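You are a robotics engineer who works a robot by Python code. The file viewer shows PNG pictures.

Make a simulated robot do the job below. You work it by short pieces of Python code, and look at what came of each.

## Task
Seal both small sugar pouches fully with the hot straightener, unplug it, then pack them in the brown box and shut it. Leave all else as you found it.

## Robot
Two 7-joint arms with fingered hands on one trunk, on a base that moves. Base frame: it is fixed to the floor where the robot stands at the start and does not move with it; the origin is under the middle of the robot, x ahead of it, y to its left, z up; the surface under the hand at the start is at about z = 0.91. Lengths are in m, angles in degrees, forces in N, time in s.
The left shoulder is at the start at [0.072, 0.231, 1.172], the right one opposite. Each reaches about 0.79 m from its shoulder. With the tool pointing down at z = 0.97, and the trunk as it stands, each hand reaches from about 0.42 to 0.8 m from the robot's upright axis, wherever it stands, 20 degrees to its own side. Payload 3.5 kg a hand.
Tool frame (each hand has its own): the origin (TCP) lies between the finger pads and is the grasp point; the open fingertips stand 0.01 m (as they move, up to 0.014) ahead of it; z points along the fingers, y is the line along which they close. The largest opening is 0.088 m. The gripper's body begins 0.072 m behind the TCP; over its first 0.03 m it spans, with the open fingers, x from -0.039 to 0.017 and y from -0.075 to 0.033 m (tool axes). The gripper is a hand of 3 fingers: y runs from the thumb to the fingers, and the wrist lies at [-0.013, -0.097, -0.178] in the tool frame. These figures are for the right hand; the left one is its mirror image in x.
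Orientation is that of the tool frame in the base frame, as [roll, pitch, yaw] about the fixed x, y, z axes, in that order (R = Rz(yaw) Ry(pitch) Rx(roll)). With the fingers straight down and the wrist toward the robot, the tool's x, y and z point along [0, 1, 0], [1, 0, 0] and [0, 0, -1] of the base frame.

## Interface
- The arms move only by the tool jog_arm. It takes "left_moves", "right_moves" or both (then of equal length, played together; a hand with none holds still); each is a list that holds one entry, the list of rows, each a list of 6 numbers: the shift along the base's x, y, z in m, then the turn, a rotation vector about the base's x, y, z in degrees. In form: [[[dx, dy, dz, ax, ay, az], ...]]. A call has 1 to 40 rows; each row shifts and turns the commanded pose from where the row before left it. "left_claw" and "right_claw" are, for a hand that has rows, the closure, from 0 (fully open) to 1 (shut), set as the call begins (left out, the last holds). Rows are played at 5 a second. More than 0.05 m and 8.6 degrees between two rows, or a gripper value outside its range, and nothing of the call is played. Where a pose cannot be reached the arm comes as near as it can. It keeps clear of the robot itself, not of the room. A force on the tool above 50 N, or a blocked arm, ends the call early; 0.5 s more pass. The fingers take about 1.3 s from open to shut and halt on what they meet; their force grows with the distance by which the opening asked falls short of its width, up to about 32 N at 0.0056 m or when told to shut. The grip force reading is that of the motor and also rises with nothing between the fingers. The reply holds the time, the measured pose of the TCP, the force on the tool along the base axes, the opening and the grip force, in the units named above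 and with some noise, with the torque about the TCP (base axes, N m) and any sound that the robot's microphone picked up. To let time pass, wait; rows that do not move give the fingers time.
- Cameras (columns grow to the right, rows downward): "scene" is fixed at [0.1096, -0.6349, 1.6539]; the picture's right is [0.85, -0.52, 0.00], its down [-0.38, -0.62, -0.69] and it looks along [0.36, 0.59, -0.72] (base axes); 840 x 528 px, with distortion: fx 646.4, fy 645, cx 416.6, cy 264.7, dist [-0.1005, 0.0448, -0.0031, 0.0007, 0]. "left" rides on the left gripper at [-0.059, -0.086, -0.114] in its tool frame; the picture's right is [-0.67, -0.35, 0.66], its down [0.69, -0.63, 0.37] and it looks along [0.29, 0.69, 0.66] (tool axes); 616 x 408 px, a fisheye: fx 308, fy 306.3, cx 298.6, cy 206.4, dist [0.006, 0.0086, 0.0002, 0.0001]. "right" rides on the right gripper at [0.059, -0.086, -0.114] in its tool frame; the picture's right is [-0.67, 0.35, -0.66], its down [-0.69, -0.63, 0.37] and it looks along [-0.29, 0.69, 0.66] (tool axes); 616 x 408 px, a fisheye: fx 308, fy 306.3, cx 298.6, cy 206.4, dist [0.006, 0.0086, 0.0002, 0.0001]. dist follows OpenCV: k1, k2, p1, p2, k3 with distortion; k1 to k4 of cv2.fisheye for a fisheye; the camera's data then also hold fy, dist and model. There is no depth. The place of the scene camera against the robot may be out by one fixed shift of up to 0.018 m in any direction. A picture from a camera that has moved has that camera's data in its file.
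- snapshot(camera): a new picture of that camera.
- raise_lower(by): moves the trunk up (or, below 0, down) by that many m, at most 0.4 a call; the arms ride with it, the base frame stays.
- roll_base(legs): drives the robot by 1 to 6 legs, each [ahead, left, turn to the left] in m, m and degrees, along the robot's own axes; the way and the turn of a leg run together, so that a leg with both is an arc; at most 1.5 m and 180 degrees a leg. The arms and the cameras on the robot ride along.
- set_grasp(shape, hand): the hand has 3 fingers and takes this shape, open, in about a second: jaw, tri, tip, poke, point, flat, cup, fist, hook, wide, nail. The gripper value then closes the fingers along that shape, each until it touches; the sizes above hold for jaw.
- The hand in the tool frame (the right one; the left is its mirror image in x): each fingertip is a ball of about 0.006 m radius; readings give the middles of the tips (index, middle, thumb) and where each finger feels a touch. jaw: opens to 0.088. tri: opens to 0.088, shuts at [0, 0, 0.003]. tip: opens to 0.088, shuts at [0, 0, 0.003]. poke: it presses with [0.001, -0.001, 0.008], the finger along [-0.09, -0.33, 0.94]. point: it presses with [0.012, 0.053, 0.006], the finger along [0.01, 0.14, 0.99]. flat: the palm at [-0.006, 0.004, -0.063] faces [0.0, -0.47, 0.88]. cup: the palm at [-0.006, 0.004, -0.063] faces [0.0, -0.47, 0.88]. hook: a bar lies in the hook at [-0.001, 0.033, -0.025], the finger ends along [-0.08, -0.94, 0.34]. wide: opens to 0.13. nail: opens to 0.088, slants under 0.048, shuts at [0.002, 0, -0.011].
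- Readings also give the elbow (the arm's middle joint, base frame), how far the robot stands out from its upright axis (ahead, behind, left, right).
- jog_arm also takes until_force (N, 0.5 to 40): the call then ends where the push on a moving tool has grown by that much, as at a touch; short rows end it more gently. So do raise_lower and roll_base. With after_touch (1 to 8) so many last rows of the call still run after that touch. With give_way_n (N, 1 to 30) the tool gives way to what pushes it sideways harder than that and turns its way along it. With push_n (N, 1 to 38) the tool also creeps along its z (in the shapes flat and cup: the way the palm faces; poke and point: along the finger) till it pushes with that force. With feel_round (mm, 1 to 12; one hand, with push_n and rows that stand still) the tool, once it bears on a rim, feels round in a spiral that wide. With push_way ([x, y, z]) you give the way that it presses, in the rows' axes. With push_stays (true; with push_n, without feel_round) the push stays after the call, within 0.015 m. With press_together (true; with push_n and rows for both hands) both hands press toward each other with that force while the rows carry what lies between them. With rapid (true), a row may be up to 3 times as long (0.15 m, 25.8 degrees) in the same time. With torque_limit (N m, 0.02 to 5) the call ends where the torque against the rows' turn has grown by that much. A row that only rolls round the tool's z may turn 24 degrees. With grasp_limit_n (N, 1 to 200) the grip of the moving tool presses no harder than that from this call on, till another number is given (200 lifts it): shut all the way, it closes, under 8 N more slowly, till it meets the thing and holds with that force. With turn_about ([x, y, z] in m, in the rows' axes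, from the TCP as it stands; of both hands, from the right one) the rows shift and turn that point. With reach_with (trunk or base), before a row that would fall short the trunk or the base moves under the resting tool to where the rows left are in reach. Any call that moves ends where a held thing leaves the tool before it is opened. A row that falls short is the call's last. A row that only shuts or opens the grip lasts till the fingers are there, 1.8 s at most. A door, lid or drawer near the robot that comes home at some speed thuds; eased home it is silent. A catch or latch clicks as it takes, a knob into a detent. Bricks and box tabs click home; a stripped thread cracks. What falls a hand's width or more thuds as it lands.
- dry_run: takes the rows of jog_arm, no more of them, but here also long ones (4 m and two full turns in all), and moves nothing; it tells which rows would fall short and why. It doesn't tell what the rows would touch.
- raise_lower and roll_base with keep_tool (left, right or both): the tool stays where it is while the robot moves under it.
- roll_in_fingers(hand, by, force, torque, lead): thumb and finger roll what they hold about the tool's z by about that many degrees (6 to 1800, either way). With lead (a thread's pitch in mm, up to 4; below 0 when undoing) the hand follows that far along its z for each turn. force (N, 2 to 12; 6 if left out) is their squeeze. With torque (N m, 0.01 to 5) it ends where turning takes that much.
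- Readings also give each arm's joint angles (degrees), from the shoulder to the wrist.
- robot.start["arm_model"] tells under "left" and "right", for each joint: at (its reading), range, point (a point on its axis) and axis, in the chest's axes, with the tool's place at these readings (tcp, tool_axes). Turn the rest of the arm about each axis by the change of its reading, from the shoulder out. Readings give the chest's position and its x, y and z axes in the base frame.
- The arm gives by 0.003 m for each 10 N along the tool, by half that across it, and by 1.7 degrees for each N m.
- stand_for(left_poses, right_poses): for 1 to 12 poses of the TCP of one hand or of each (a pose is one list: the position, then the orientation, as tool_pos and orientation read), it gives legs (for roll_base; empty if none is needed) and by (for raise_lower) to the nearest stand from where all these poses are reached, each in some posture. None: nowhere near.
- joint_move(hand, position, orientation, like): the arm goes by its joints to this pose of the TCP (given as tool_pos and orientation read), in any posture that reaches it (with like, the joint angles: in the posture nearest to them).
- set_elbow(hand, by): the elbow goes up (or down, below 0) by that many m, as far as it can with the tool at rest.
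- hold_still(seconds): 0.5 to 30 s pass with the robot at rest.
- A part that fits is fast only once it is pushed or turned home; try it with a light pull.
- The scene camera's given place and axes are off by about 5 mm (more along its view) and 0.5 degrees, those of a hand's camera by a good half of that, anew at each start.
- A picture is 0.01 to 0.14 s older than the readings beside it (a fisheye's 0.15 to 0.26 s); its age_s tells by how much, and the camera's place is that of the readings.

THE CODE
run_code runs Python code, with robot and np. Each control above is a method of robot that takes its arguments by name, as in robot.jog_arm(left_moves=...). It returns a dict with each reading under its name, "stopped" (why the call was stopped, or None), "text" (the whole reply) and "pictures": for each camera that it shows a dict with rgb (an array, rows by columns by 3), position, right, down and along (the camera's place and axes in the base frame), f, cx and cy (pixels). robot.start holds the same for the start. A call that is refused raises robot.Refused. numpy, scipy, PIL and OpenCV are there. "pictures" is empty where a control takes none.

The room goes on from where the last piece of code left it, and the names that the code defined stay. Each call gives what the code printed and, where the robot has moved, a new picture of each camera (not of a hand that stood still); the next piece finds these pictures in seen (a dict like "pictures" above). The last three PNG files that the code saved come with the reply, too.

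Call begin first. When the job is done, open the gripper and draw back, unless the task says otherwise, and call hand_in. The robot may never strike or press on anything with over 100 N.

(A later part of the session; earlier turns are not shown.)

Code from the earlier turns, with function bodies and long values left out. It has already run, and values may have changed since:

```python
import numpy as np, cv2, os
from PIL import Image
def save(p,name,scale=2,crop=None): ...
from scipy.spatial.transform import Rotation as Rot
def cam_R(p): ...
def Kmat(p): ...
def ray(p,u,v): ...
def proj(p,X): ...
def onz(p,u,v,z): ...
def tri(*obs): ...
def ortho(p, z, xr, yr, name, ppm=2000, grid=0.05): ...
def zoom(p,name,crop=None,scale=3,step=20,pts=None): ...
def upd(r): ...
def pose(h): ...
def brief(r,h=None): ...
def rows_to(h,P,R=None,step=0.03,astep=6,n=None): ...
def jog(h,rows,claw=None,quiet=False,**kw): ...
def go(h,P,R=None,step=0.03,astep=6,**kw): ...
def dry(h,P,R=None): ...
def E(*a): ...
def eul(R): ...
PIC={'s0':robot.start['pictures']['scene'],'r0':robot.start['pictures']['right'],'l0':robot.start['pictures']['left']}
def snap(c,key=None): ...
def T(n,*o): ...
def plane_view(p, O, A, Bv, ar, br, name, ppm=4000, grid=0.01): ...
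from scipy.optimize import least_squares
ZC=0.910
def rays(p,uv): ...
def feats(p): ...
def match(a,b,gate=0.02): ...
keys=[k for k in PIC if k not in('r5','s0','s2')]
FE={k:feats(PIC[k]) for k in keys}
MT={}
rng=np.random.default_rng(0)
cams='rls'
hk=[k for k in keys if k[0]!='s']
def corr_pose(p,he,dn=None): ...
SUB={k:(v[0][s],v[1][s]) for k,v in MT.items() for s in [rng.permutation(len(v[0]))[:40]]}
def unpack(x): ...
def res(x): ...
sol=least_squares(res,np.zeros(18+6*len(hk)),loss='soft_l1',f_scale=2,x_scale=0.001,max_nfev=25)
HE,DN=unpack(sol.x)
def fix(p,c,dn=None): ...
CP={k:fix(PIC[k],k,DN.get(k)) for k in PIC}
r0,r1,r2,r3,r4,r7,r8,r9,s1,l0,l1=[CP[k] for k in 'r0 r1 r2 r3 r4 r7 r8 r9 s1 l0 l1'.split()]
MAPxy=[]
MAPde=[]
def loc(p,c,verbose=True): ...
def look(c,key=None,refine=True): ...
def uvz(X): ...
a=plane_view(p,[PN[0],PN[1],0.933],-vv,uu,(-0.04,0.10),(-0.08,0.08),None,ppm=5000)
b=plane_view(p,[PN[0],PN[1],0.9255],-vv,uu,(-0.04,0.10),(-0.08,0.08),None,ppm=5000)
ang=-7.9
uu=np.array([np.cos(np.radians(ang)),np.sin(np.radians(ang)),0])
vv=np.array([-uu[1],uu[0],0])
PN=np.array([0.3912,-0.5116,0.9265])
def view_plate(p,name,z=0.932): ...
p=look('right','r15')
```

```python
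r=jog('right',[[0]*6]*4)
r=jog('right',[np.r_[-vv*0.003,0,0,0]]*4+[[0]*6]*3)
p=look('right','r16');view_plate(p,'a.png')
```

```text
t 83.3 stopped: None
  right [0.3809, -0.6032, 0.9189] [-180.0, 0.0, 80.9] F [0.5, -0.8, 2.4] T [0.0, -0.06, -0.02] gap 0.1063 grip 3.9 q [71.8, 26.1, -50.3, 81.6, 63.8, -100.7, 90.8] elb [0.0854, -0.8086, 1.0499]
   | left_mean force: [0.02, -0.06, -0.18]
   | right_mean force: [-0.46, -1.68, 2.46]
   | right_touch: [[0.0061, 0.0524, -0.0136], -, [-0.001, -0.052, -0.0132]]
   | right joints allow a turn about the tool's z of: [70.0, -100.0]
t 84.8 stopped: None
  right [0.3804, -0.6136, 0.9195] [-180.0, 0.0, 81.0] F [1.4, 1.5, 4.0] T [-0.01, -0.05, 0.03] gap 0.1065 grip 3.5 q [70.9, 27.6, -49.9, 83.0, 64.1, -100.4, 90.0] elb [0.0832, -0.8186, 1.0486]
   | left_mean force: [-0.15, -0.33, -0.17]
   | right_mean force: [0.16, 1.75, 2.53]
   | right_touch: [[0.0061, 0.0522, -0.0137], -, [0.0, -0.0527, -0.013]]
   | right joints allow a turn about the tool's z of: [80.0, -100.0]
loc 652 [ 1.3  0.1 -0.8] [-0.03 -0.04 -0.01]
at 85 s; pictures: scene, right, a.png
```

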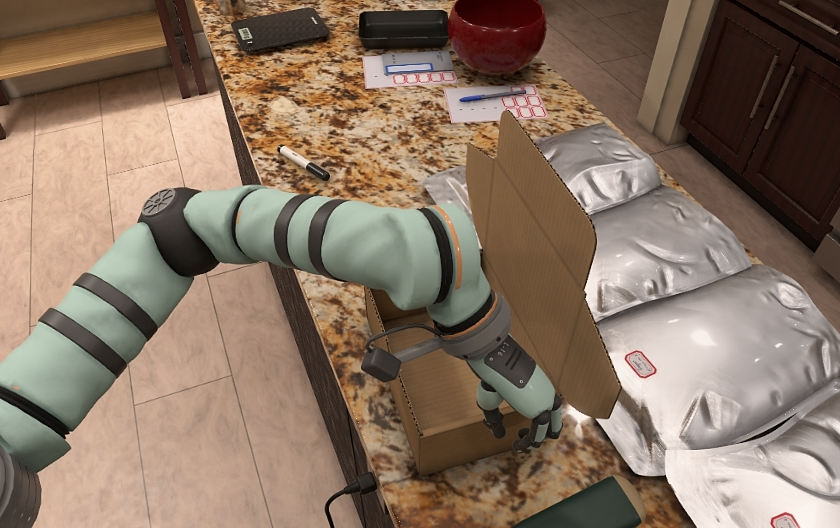

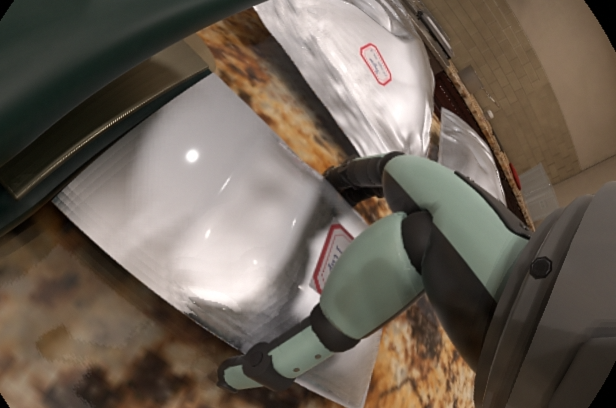

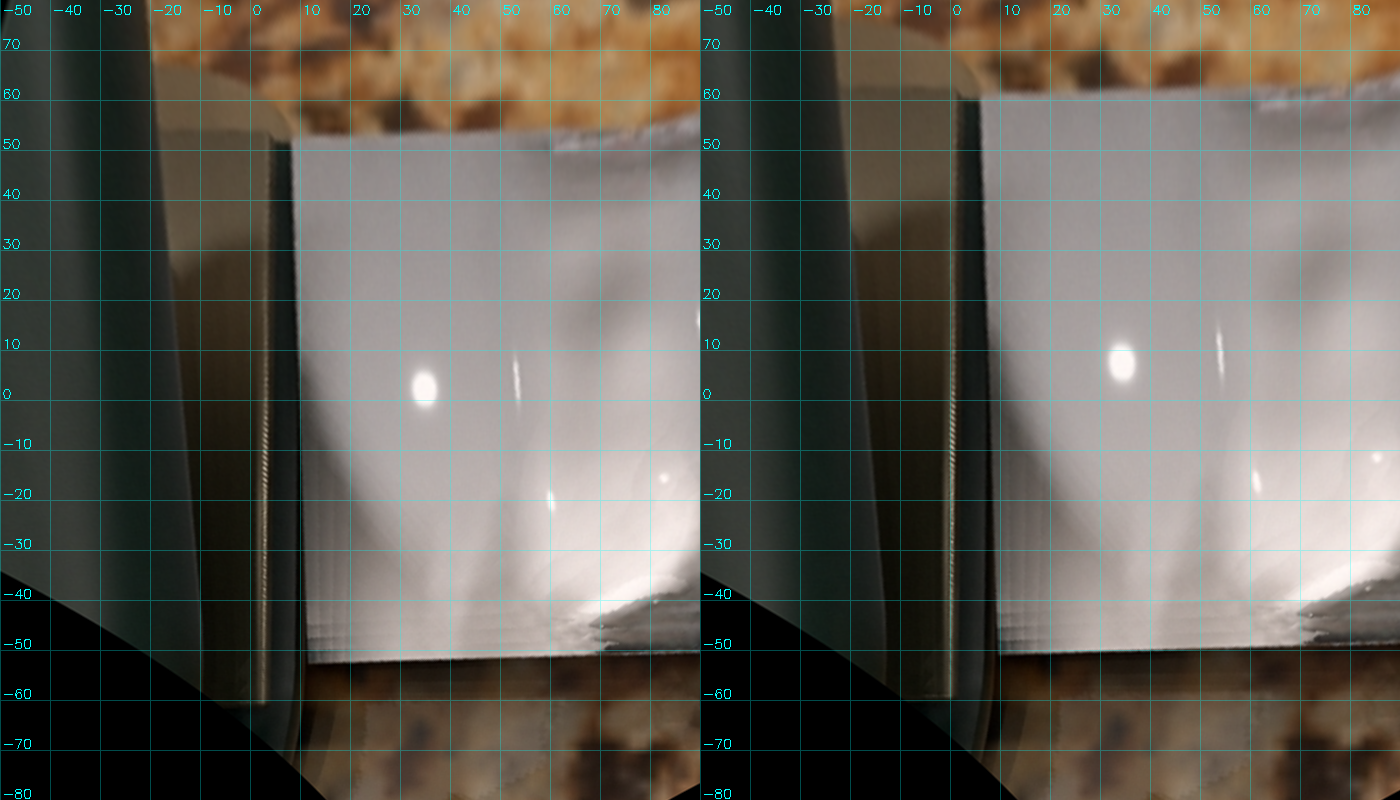

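```python
r=jog('right',[[0]*6]*3,claw=0.05,quiet=True)
P,R=pose('right')
tgt=PN+vv*(-0.010-0.104)+uu*0.003;tgt[2]=0.925
r=go('right',tgt,E(180,0,83.5),step=0.006)
r=jog('right',[[0]*6]*5,claw=0.35,grasp_limit_n=5)
print(r['right_fingertips'])
p=look('right','r17');view_plate(p,'a.png')
r=jog('right',[np.r_[-vv*0.003,0,0,0]]*4+[[0]*6]*3)
print(r['right_fingertips'])
p=look('right','r18');view_plate(p,'b.png')
```

```text
t 87.4 stopped: None
  right [0.3782, -0.6248, 0.9269] [-179.8, 0.2, 83.6] F [0.5, 0.6, 0.1] T [-0.01, 0.01, 0.0] gap 0.1242 grip 0.0 q [70.7, 29.8, -48.8, 84.3, 65.8, -99.3, 86.1] elb [0.0791, -0.8264, 1.0529]
   | right joints allow a turn about the tool's z of: [80.0, -100.0]
t 89.1 stopped: None
  right [0.3787, -0.6255, 0.9269] [-179.8, 0.2, 83.6] F [-1.5, 0.0, 2.3] T [0.01, -0.02, -0.01] gap 0.0987 grip 5.0 q [70.8, 29.8, -48.8, 84.3, 65.9, -99.4, 86.0] elb [0.0799, -0.8278, 1.0538]
   | left_mean force: [-0.14, -0.06, 0.07]
   | right_mean force: [-0.28, -0.16, 1.69]
   | right_touch: [[0.0064, 0.0501, -0.0052], [-0.0087, 0.0503, -0.0043], [0.0015, -0.0554, -0.0052]]
   | right joints allow a turn about the tool's z of: [80.0, -100.0]
[[0.0049, 0.0548, -0.0007], [-0.0089, 0.0533, 0.0014], [0.0017, -0.0586, -0.0032]]
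loc 773 [ 0.2  0.3 -1. ] [-0.01 -0.01 -0.06]
t 90.6 stopped: None
  right [0.3768, -0.6362, 0.9273] [-179.8, 0.2, 83.5] F [0.0, 1.5, 2.6] T [0.0, -0.02, -0.01] gap 0.0983 grip 5.1 q [69.9, 31.4, -48.2, 85.4, 66.2, -99.0, 85.2] elb [0.0742, -0.8346, 1.0523]
   | left_mean force: [-0.21, 0.11, 0.43]
   | right_mean force: [0.2, 1.61, 2.5]
   | right_touch: [[0.0055, 0.0518, -0.0047], [-0.0088, 0.051, -0.0041], [0.0005, -0.0536, -0.0059]]
   | right joints allow a turn about the tool's z of: [90.0, -100.0]
[[0.0061, 0.0563, -0.001], [-0.0089, 0.0533, 0.0014], [0.001, -0.0576, -0.0034]]
loc 752 [ 0.5  0.3 -1. ] [-0.02 -0.04  0.02]
at 91 s; pictures: scene, right, a.png, b.png
```

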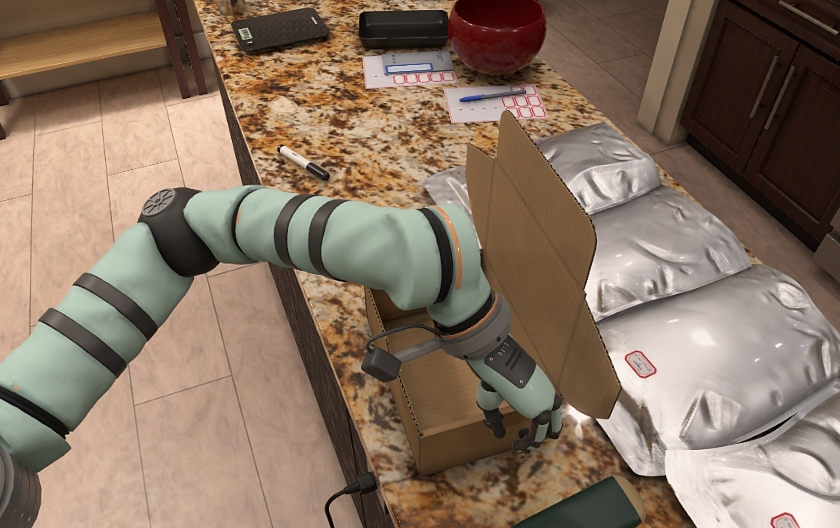

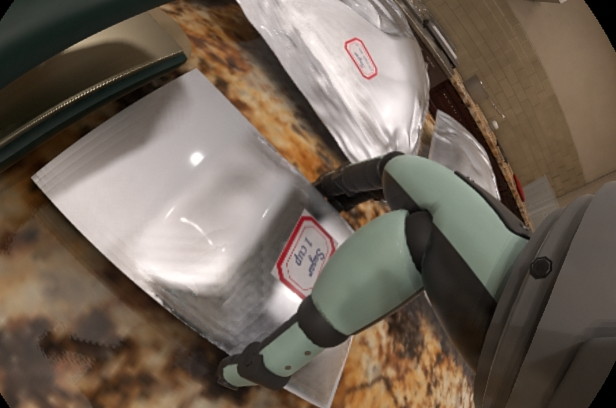

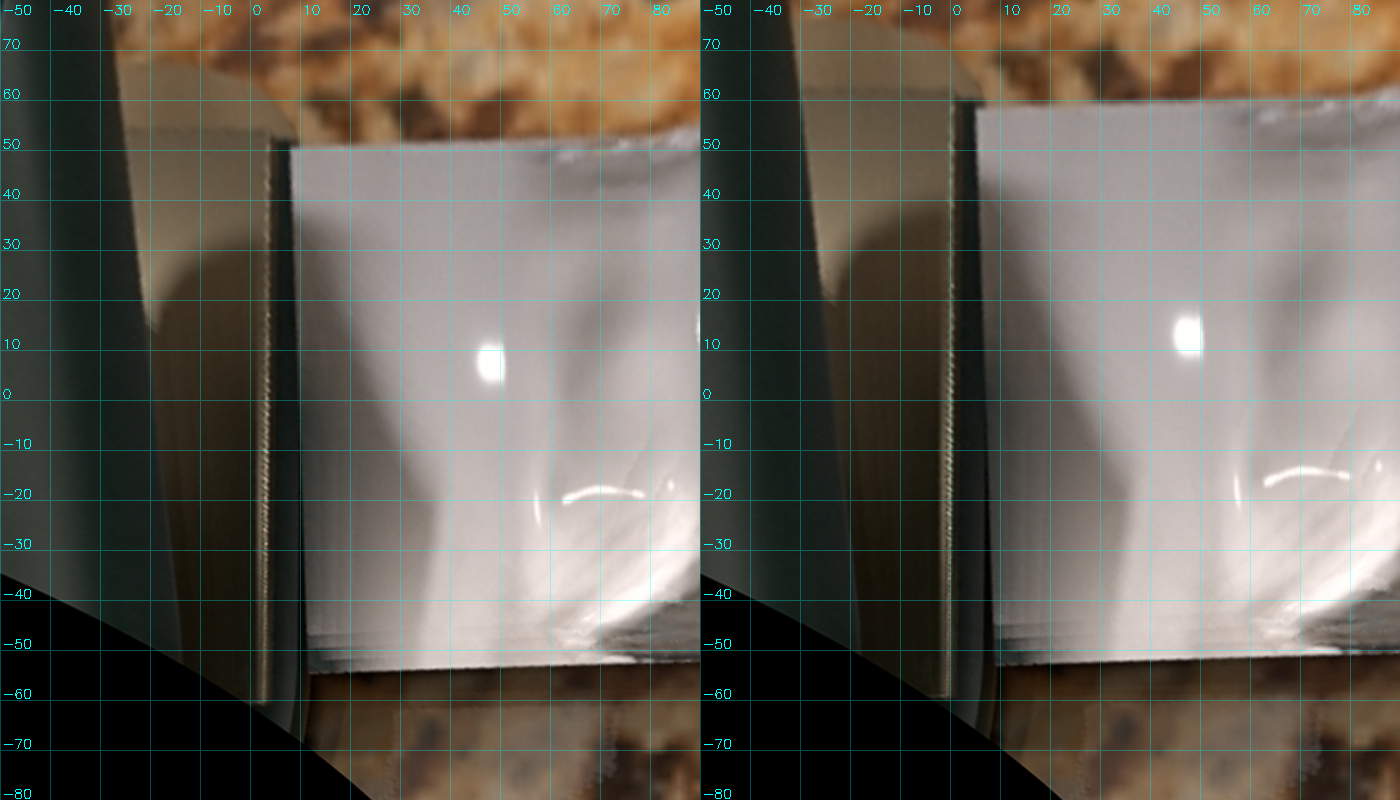

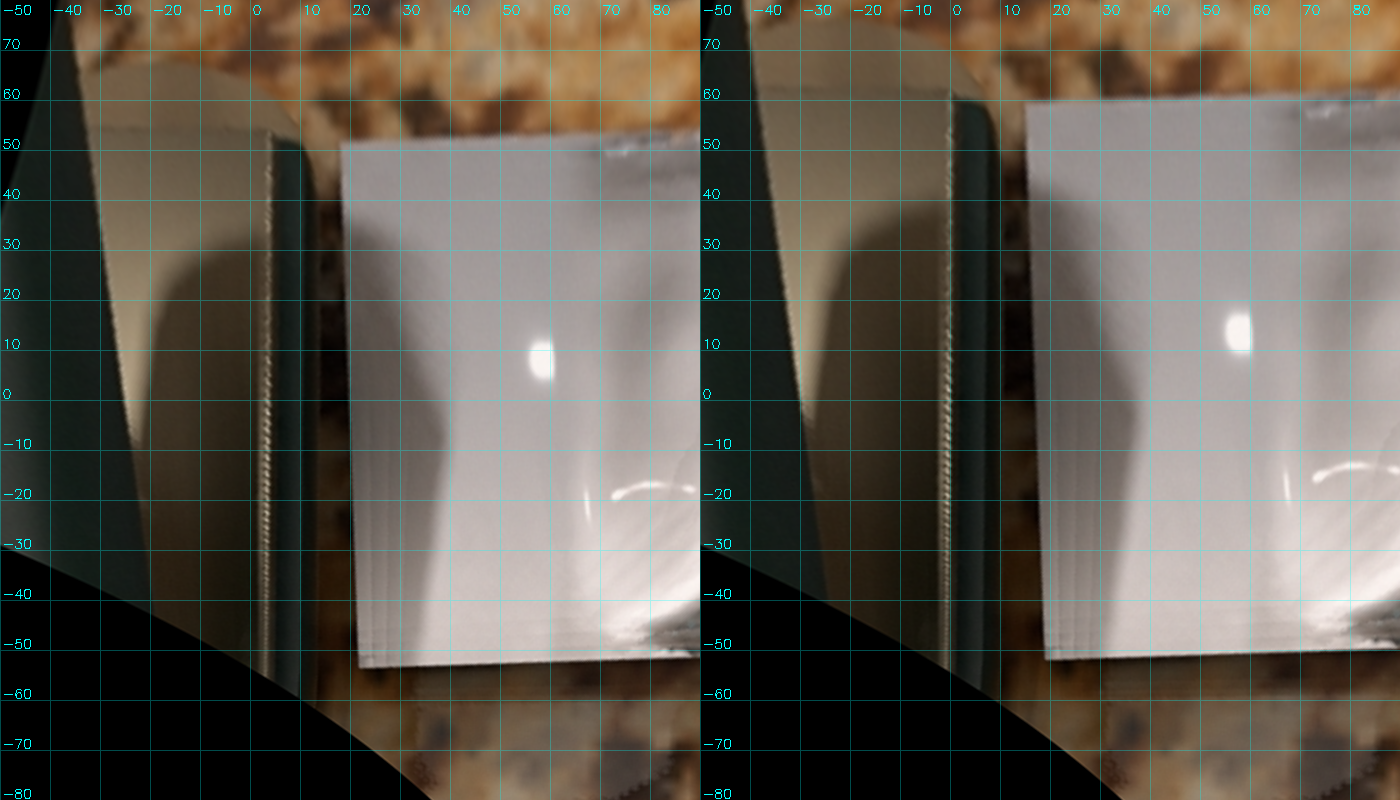

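```python
for i in range(3):
    r=jog('right',[[0,0,0.001,0,0,0]]*2+[[0]*6]*4)
    print(r['right_fingertips'])
p=look('right','r19');view_plate(p,'a.png',0.937)
```

```text
t 91.9 stopped: None
  right [0.3775, -0.6379, 0.9287] [-179.8, 0.2, 83.5] F [1.4, 0.4, -0.2] T [0.01, -0.01, -0.02] gap 0.0981 grip 5.2 q [70.0, 31.5, -48.1, 85.5, 66.5, -99.3, 85.3] elb [0.0778, -0.8375, 1.0538]
   | left_mean force: [-0.01, 0.48, 0.17]
   | right_mean force: [0.0, 0.25, 0.4]
   | right_touch: [[0.0057, 0.0507, -0.0043], [-0.0084, 0.0514, -0.0024], [0.0, -0.0539, -0.004]]
   | right joints allow a turn about the tool's z of: [90.0, -100.0]
[[0.0061, 0.0563, -0.001], [-0.0089, 0.0533, 0.0014], [0.0, -0.0584, -0.0035]]
t 93.2 stopped: None
  right [0.3778, -0.6368, 0.9328] [-179.7, 0.1, 83.5] F [2.5, -0.7, 5.8] T [-0.01, 0.14, 0.02] gap 0.0946 grip 5.1 q [70.5, 31.5, -47.9, 85.3, 67.1, -99.7, 85.2] elb [0.0762, -0.8353, 1.0559]
   | left_mean force: [0.04, -0.12, 0.01]
   | right_mean force: [2.0, -0.01, 3.62]
   | right_touch: [[0.0061, 0.0469, -0.0035], [-0.0088, 0.0468, -0.0016], [-0.0008, -0.0539, 0.0009]]
   | right joints allow a turn about the tool's z of: [90.0, -100.0]
[[0.0063, 0.0525, 0.0009], [-0.0089, 0.0503, 0.0029], [-0.0007, -0.0571, -0.0015]]
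t 94.5 stopped: None
  right [0.3774, -0.6365, 0.9337] [-179.7, 0.1, 83.5] F [1.7, -0.9, 3.0] T [0.07, 0.1, -0.02] gap 0.0945 grip 4.7 q [70.5, 31.6, -47.8, 85.5, 67.2, -99.8, 85.3] elb [0.0776, -0.8346, 1.0529]
   | left_mean force: [0.34, 0.05, 0.28]
   | right_mean force: [1.41, -0.26, 3.24]
   | right_touch: [[0.0055, 0.0455, -0.0023], [-0.0091, 0.0456, 0.0], [-0.0003, -0.0541, 0.0003]]
   | right joints allow a turn about the tool's z of: [90.0, -100.0]
[[0.0052, 0.0516, 0.0013], [-0.0089, 0.0503, 0.0029], [-0.0002, -0.0572, -0.0023]]
loc 821 [ 1.   1.1 -0.4] [-0.04 -0.   -0.03]
at 95 s; pictures: scene, right, a.png
```

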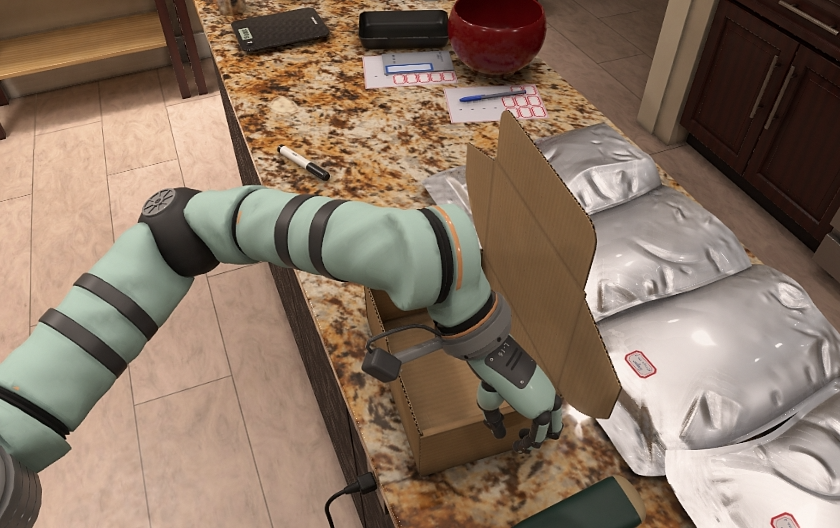

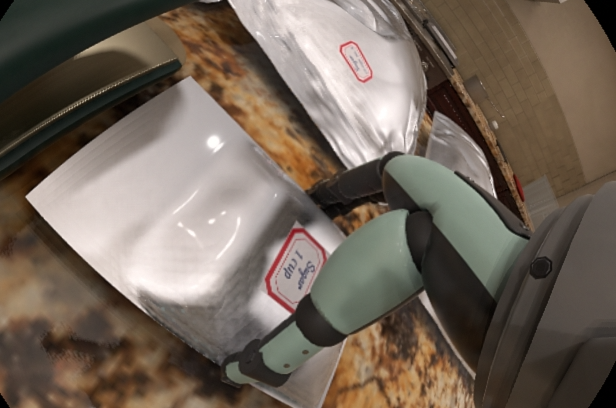

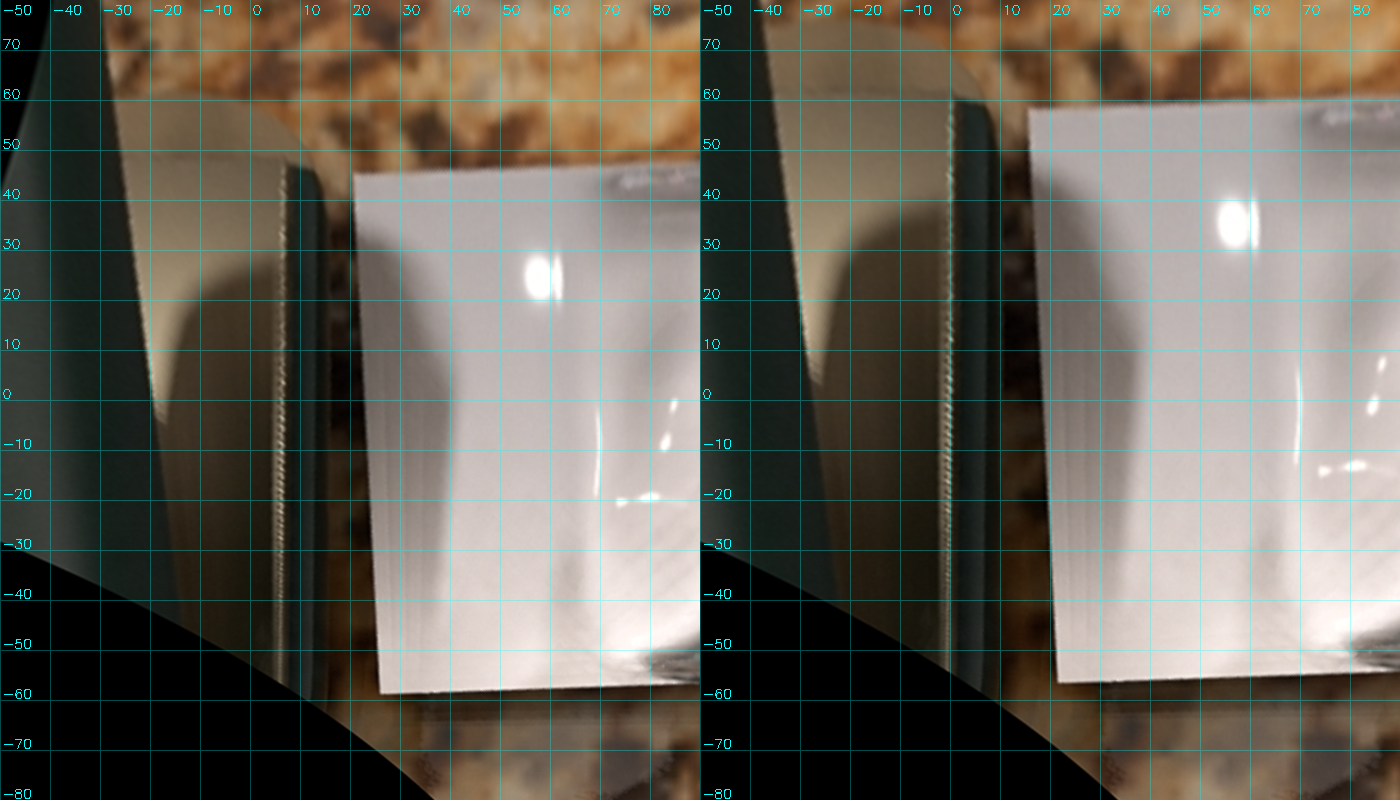

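```python
r=jog('right',[[0]*6]*3,claw=0.15,quiet=True)
r=jog('right',[[0]*6]*3,claw=0.05,quiet=True)
tgt=PN+vv*(-0.020-0.104)+uu*0.003;tgt[2]=0.925
r=go('right',tgt,E(180,0,83.8),step=0.006)
r=jog('right',[[0]*6]*5,claw=0.35,grasp_limit_n=6)
print(r['right_fingertips'])
p=look('right','r20');view_plate(p,'a.png')
```

```text
t 97.9 stopped: None
  right [0.3779, -0.636, 0.9248] [-179.8, 0.2, 83.5] F [0.2, 0.2, 0.8] T [0.02, 0.01, -0.04] gap 0.1238 grip 0.1 q [69.8, 31.0, -48.4, 85.2, 65.9, -99.0, 85.4] elb [0.0781, -0.8354, 1.0509]
   | right joints allow a turn about the tool's z of: [90.0, -100.0]
t 99.7 stopped: None
  right [0.3759, -0.6336, 0.9264] [-179.9, 0.1, 83.6] F [-2.2, 0.2, 4.4] T [0.0, -0.02, 0.0] gap 0.0975 grip 6.2 q [70.0, 31.1, -48.3, 85.3, 66.1, -99.1, 85.4] elb [0.0759, -0.8359, 1.0508]
   | left_mean force: [0.05, -0.01, 0.26]
   | right_mean force: [-0.9, 0.02, 2.62]
   | right_touch: [[0.0043, 0.0494, -0.0048], [-0.0094, 0.0502, -0.0041], [0.0, -0.0552, -0.0052]]
   | right joints allow a turn about the tool's z of: [90.0, -100.0]
[[0.0048, 0.0563, -0.0003], [-0.0095, 0.0529, 0.0013], [0.0001, -0.0603, -0.0035]]
loc 809 [ 0.6 -0.3 -1.2] [-0.03 -0.    0.01]
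at 100 s; pictures: scene, right, a.png
```

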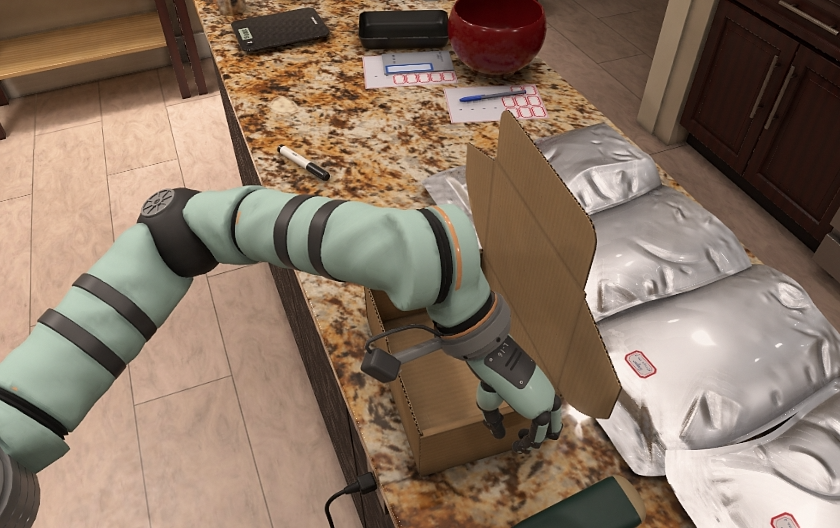

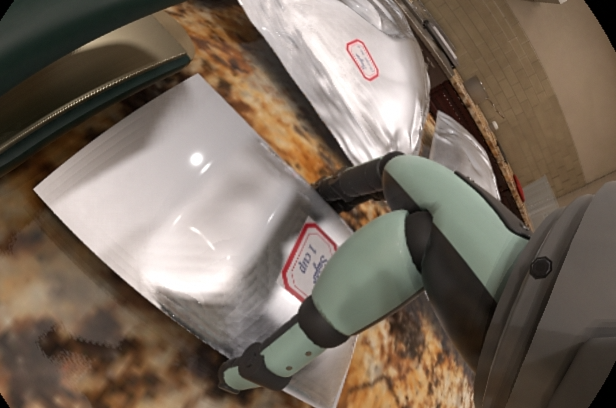

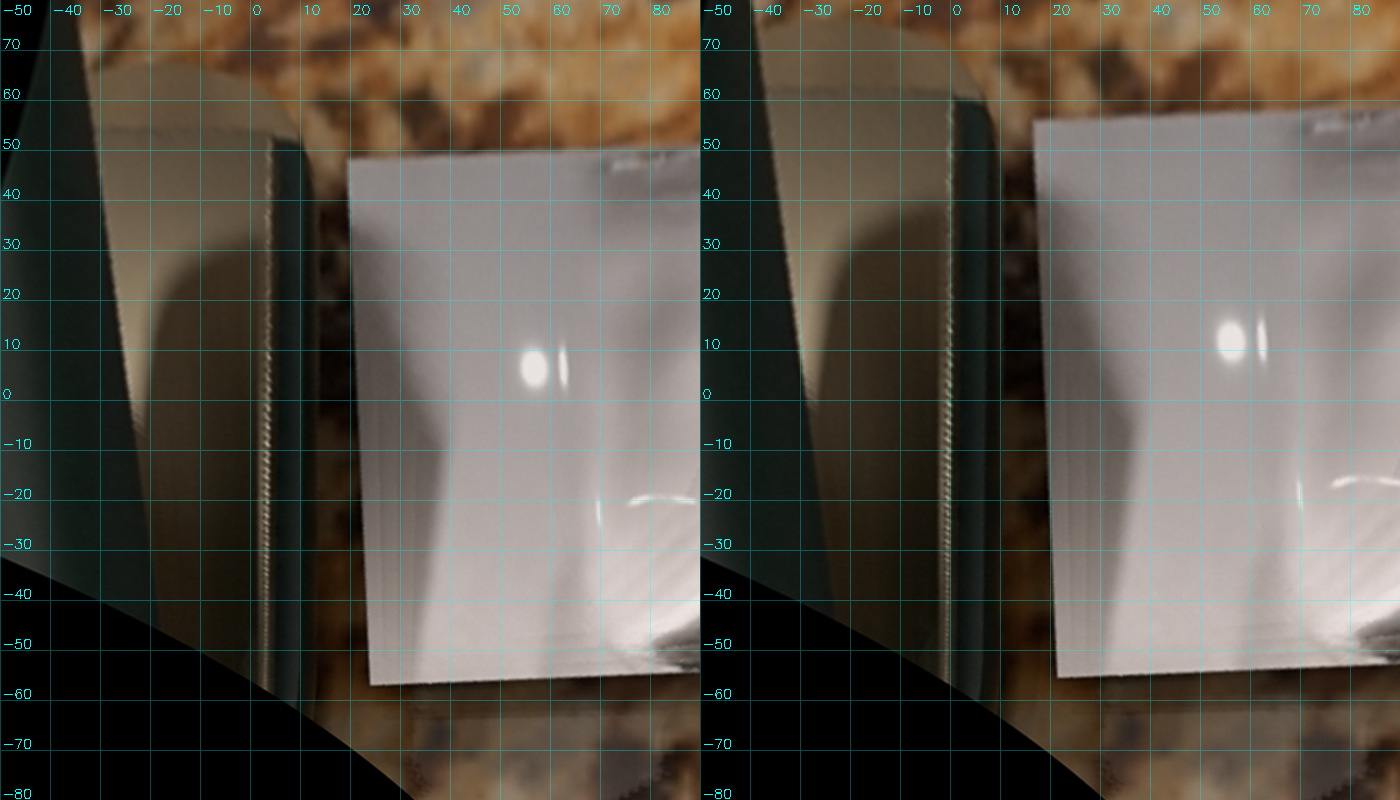

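```python
r=jog('right',[np.r_[uu*0.0003,0,0,-0.8]]*3,quiet=True)
r=jog('right',[np.r_[vv*0.003,0,0,0]]*11,until_force=5)
print(r['right_fingertips'])
p=look('right','r21');view_plate(p,'a.png')
```

```text
t 103.1 stopped: None
  right [0.3826, -0.6026, 0.9271] [179.9, -0.2, 81.4] F [-0.2, -1.8, 3.3] T [0.01, 0.02, -0.02] gap 0.0971 grip 5.7 q [72.3, 25.9, -49.3, 81.3, 64.4, -101.0, 89.8] elb [0.0845, -0.8068, 1.0529]
   | right_touch: [[0.0056, 0.0497, -0.0054], [-0.0088, 0.0502, -0.0035], [0.0001, -0.0556, -0.0048]]
   | right joints allow a turn about the tool's z of: [70.0, -100.0]
[[0.0049, 0.0569, -0.0011], [-0.0095, 0.0529, 0.0013], [0.0006, -0.0588, -0.0039]]
loc 640 [-0.7 -1.2  0.4] [-0.09 -0.03 -0.06]
at 103 s; pictures: scene, right, a.png
```

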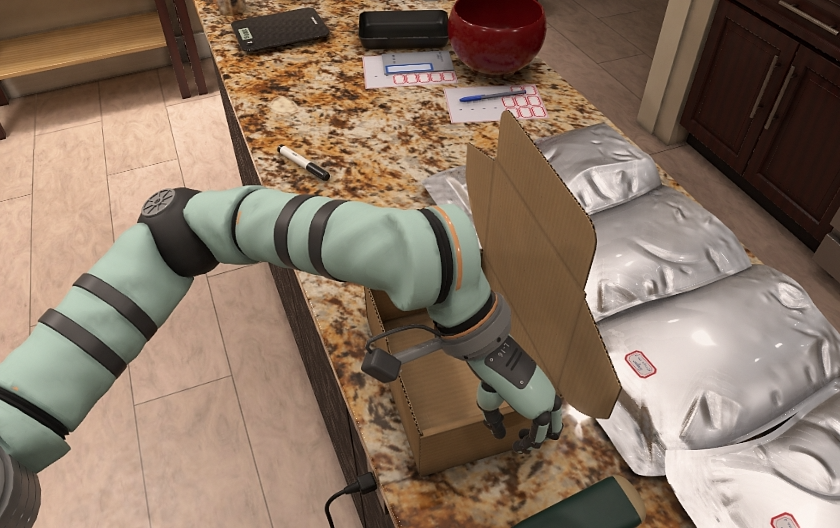

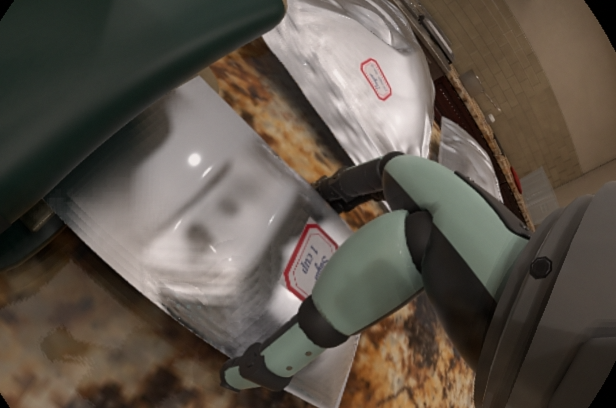

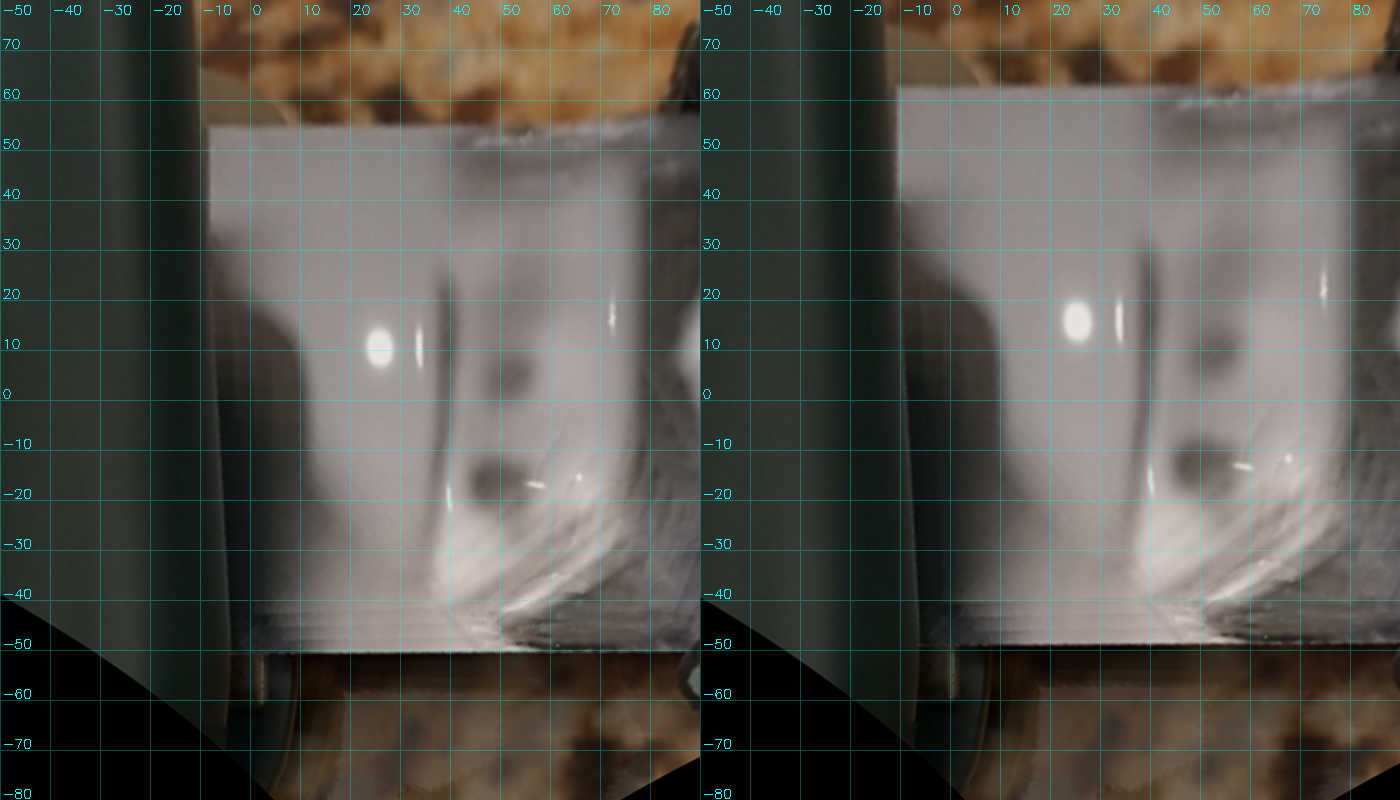

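```python
print('power',uvz(tri((r9,193,110),(r7,136,18),(r0,197,351.5),(r1,125,344),(r3,172,27.5))[0]))
print('plus',uvz(tri((r9,221.5,126.5),(r7,160.5,32),(r0,233,312.5),(r1,144,327),(r3,190.5,25.5))[0]))
print('hinge',uvz(tri((r9,114.5,100.7),(r7,72,16),(r3,126,55.3))[0]))
print('top tip right',uvz(tri((r7,305,168.5),(r8,298,187.5),(r3,278,35),(r2,78,95))[0]))
def W(u,v,z): X=PN+uu*u/1000+vv*v/1000;X[2]=z;return X
RL=E(180,0,27)
r=go('left',W(-22,24,1.06),RL,claw=1,step=0.015)
r=go('left',W(-22,24,1.025),RL,step=0.01)
print(r['left_fingertips'])
r=jog('right',[np.r_[vv*0.0029-uu*0.00015,0,0,0]]*9,until_force=5)
p=look('right','r22');view_plate(p,'a.png')
q=look('left','l5');save(q,'b.png',2)
```

```text
power [-143.5   24.   965.6]
plus [-114.8   23.1  971.3]
hinge [-207.1   10.   930.2]
top tip right [ 52.6  -5.7 987.4]
t 104.9 stopped: None
  left [0.3723, -0.4857, 1.0602] [-179.7, 0.1, 27.0] F [-0.5, -0.9, 0.7] T [-0.03, -0.02, -0.01] gap 0.0 grip 32.1 q [89.2, 49.7, -57.8, 83.2, 113.9, -78.3, 19.5] elb [0.1721, -0.1643, 1.1767]
   | right_touch: [[0.0055, 0.0502, -0.0044], [-0.0095, 0.0507, -0.0021], [-0.0001, -0.0547, -0.005]]
   | left joints allow a turn about the tool's z of: [70.0, -140.0]
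t 106.1 stopped: None
  left [0.3725, -0.4851, 1.0249] [179.6, -0.2, 27.1] F [-1.2, -0.1, 0.3] T [0.02, -0.02, -0.01] gap 0.0 grip 32.0 q [85.0, 49.5, -58.2, 85.2, 109.2, -74.1, 18.3] elb [0.172, -0.1583, 1.1568]
   | right_touch: [[0.0044, 0.0504, -0.0043], [-0.0093, 0.0505, -0.0024], [-0.0014, -0.0554, -0.005]]
   | left joints allow a turn about the tool's z of: [70.0, -80.0]
[[-0.0056, -0.0028, 0.003], [0.0107, 0.0023, 0.0023], [0.0016, 0.0033, -0.001]]
t 108.2 stopped: None
  right [0.3854, -0.5761, 0.9274] [179.9, -0.2, 81.4] F [-0.2, -1.7, 4.1] T [0.05, -0.01, 0.0] gap 0.0971 grip 6.3 q [74.1, 21.9, -50.2, 78.1, 63.4, -101.5, 91.2] elb [0.0892, -0.7853, 1.0539]
   | right_touch: [[0.0056, 0.0514, -0.0043], [-0.0088, 0.0512, -0.0044], [-0.0008, -0.0545, -0.0052]]
   | right joints allow a turn about the tool's z of: [30.0, -100.0]
loc 496 [ 0.  -0.9 -0.1] [ 0.01 -0.03 -0.04]
loc 1035 [-1.5  0.1 -0.7] [ 0.06  0.05 -0.05]
at 108 s; pictures: scene, right, left, a.png, b.png
```

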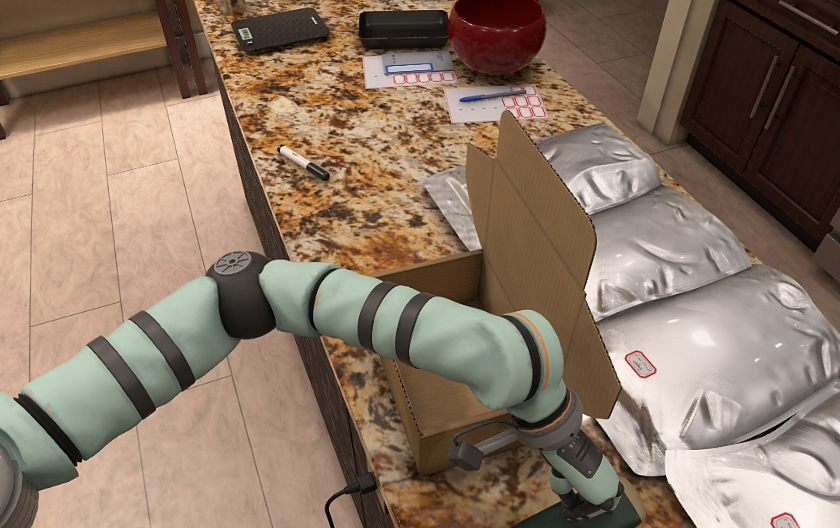

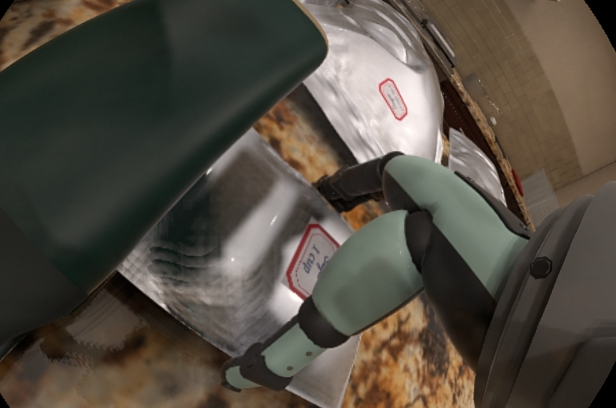

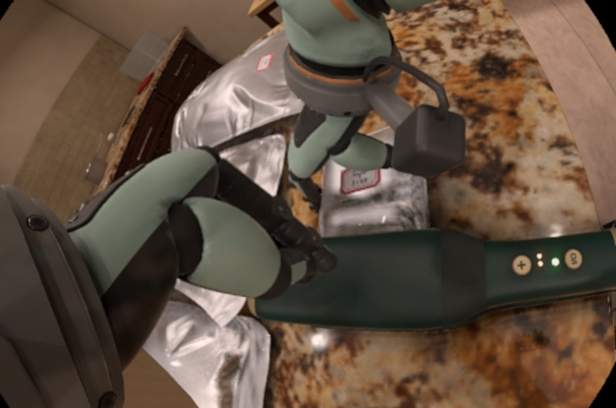

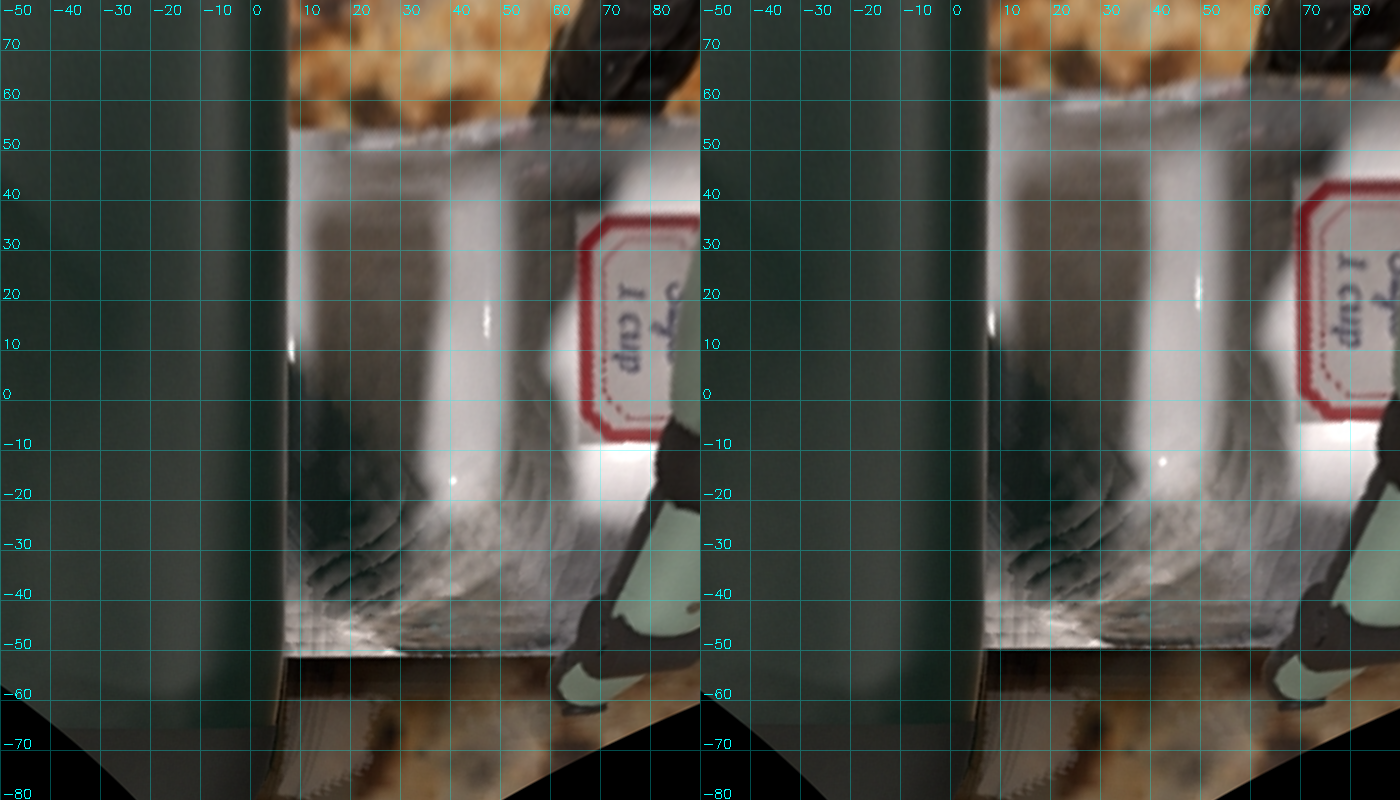

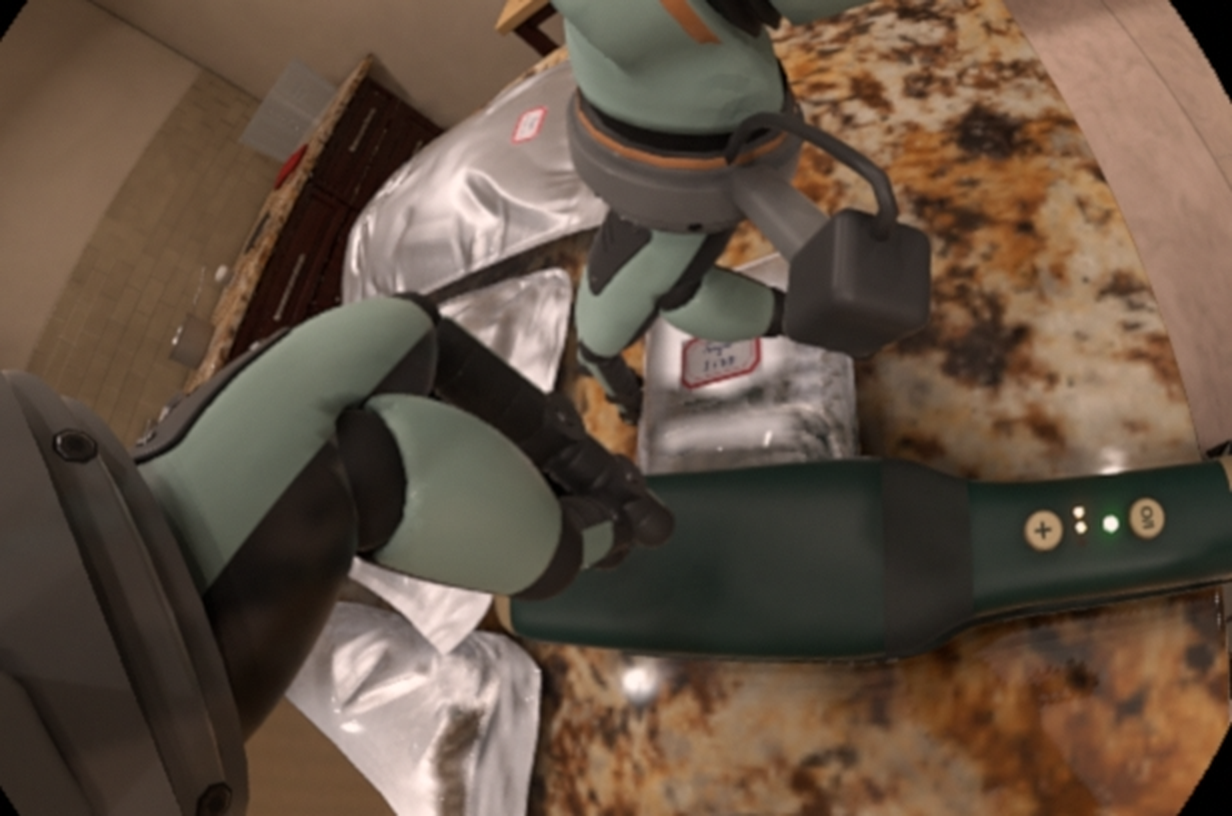

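```python
r=jog('right',[[0]*6]*3,claw=0.05,quiet=True)
r=go('left',W(-22,23,1.008),RL,step=0.006,quiet=True)
r=jog('left',[[0,0,-0.002,0,0,0]]*10,until_force=1.5)
Pt,_=pose('left');print(uvz(Pt))
HING=np.array([-207.,930.])
def arc_rows(P,dz,n):
    u,v,z=uvz(P);z=z-8
    rad=np.hypot(u-HING[0],z-HING[1]);zs=z+np.linspace(0,dz*1000,n+1);us=np.sqrt(rad**2-(zs-HING[1])**2)
    return [np.r_[uu*(us[i+1]-us[i])/1000+np.array([0,0,dz/n]),0,0,0] for i in range(n)]
r=jog('left',arc_rows(Pt,0.968-Pt[2],8)+[[0]*6]*2,until_force=10)
print(uvz(pose('left')[0]))
```

```text
t 113.6 stopped: stopped in row 8 (left hand): the force on the tool changed by as much as was asked; the commanded pose now lies on the row's line, as far along as the tool got
  left [0.3718, -0.4849, 0.9956] [-179.8, 0.1, 27.0] F [-0.2, -0.7, 1.4] T [-0.01, -0.03, -0.01] gap 0.0 grip 32.0 q [82.1, 48.4, -58.8, 85.3, 106.3, -71.8, 17.4] elb [0.1727, -0.16, 1.142]
   | left joints allow a turn about the tool's z of: [70.0, -40.0]
   | stopped in row 8 (left hand): the force on the tool changed by as much as was asked; the commanded pose now lies on the row's line, as far along as the tool got
[-22.9  23.8 995.6]
t 115.7 stopped: None
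  left [0.3772, -0.4858, 0.9675] [-179.8, 0.1, 27.0] F [-0.5, -0.8, 2.1] T [0.02, 0.0, 0.03] gap 0.0 grip 31.5 q [79.5, 46.7, -59.1, 83.3, 103.8, -69.3, 14.7] elb [0.1739, -0.165, 1.1246]
   | left_mean force: [0.55, 0.22, 2.45]
   | right_mean force: [0.07, -0.19, -0.3]
   | left joints allow a turn about the tool's z of: [60.0, -40.0]
   | heard: click
[-17.4  23.6 967.5]
at 116 s; pictures: scene, right, left
```

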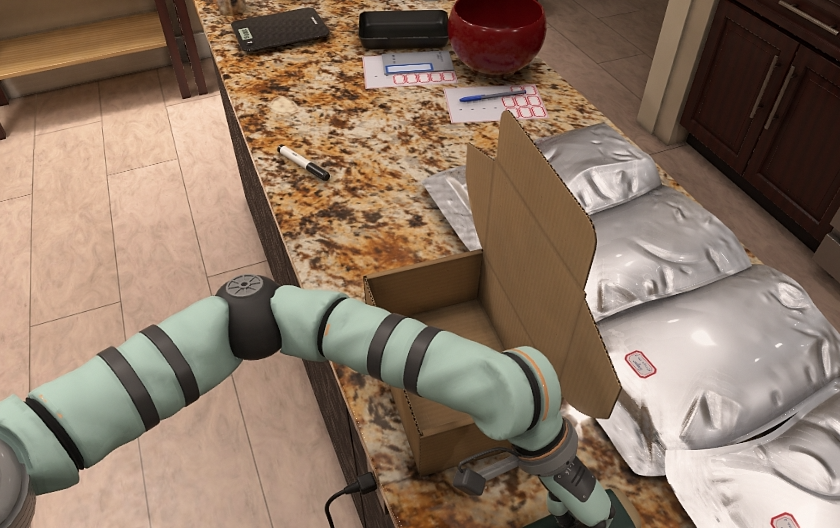

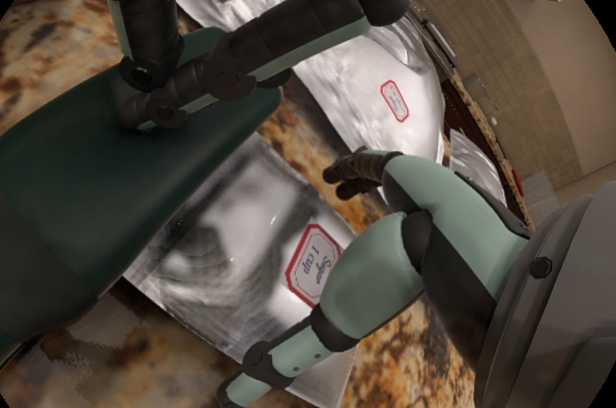

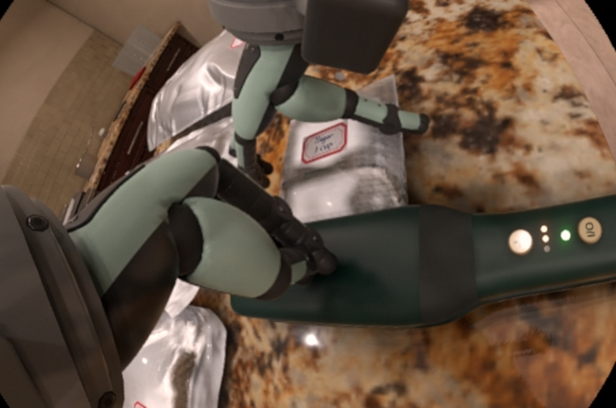

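```python
zoom(seen['left'],'a.png',(470,180,616,300),6)
P1,_=pose('left')
r=jog('left',arc_rows(P1,-0.022,11),until_force=5)
print(uvz(pose('left')[0]))
r=jog('left',[[0]*6]*20,push_n=18)
print(uvz(pose('left')[0]))
PIC['press1']=r['pictures']
P2,_=pose('left')
r=jog('left',arc_rows(P2,0.045,9)+[[0,0,0.01,0,0,0]]*3)
print(uvz(pose('left')[0]))
if 'left' in PIC['press1']: save(PIC['press1']['left'],'b.png',2)
```

```text
t 117.6 stopped: stopped in row 7 (left hand): the force on the tool changed by as much as was asked; the commanded pose now lies on the row's line, as far along as the tool got
  left [0.3788, -0.4869, 0.959] [-179.8, 0.1, 26.9] F [0.8, 0.3, 4.1] T [0.05, 0.04, 0.0] gap 0.0 grip 31.9 q [78.7, 46.1, -59.1, 82.7, 103.0, -68.6, 13.9] elb [0.17, -0.163, 1.1187]
   | left joints allow a turn about the tool's z of: [60.0, -40.0]
   | stopped in row 7 (left hand): the force on the tool changed by as much as was asked; the commanded pose now lies on the row's line, as far along as the tool got
[-15.7  22.8 959. ]
t 121.8 stopped: None
  left [0.3808, -0.4883, 0.9582] [179.7, -0.1, 27.0] F [3.5, -0.9, 18.3] T [0.04, -0.05, 0.0] gap 0.0 grip 31.7 q [78.3, 45.9, -59.0, 82.4, 102.3, -67.9, 13.5] elb [0.1716, -0.1657, 1.1186]
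   | left_mean force: [3.52, -0.67, 16.97]
   | left_touch: [-, [0.0063, 0.001, 0.0028], -]
   | right_mean force: [0.11, -0.13, -0.09]
   | left joints allow a turn about the tool's z of: [60.0, -40.0]
[-13.5  21.6 958.2]
t 124.5 stopped: None
  left [0.3689, -0.4861, 1.0254] [-180.0, 0.2, 26.9] F [0.6, 0.2, 0.3] T [0.03, -0.02, -0.01] gap 0.0 grip 32.0 q [84.7, 49.5, -57.7, 85.9, 109.2, -74.8, 19.2] elb [0.1713, -0.1633, 1.1555]
   | left joints allow a turn about the tool's z of: [70.0, -60.0]
[ -25.6   22.2 1025.4]
at 125 s; pictures: scene, left, a.png
```

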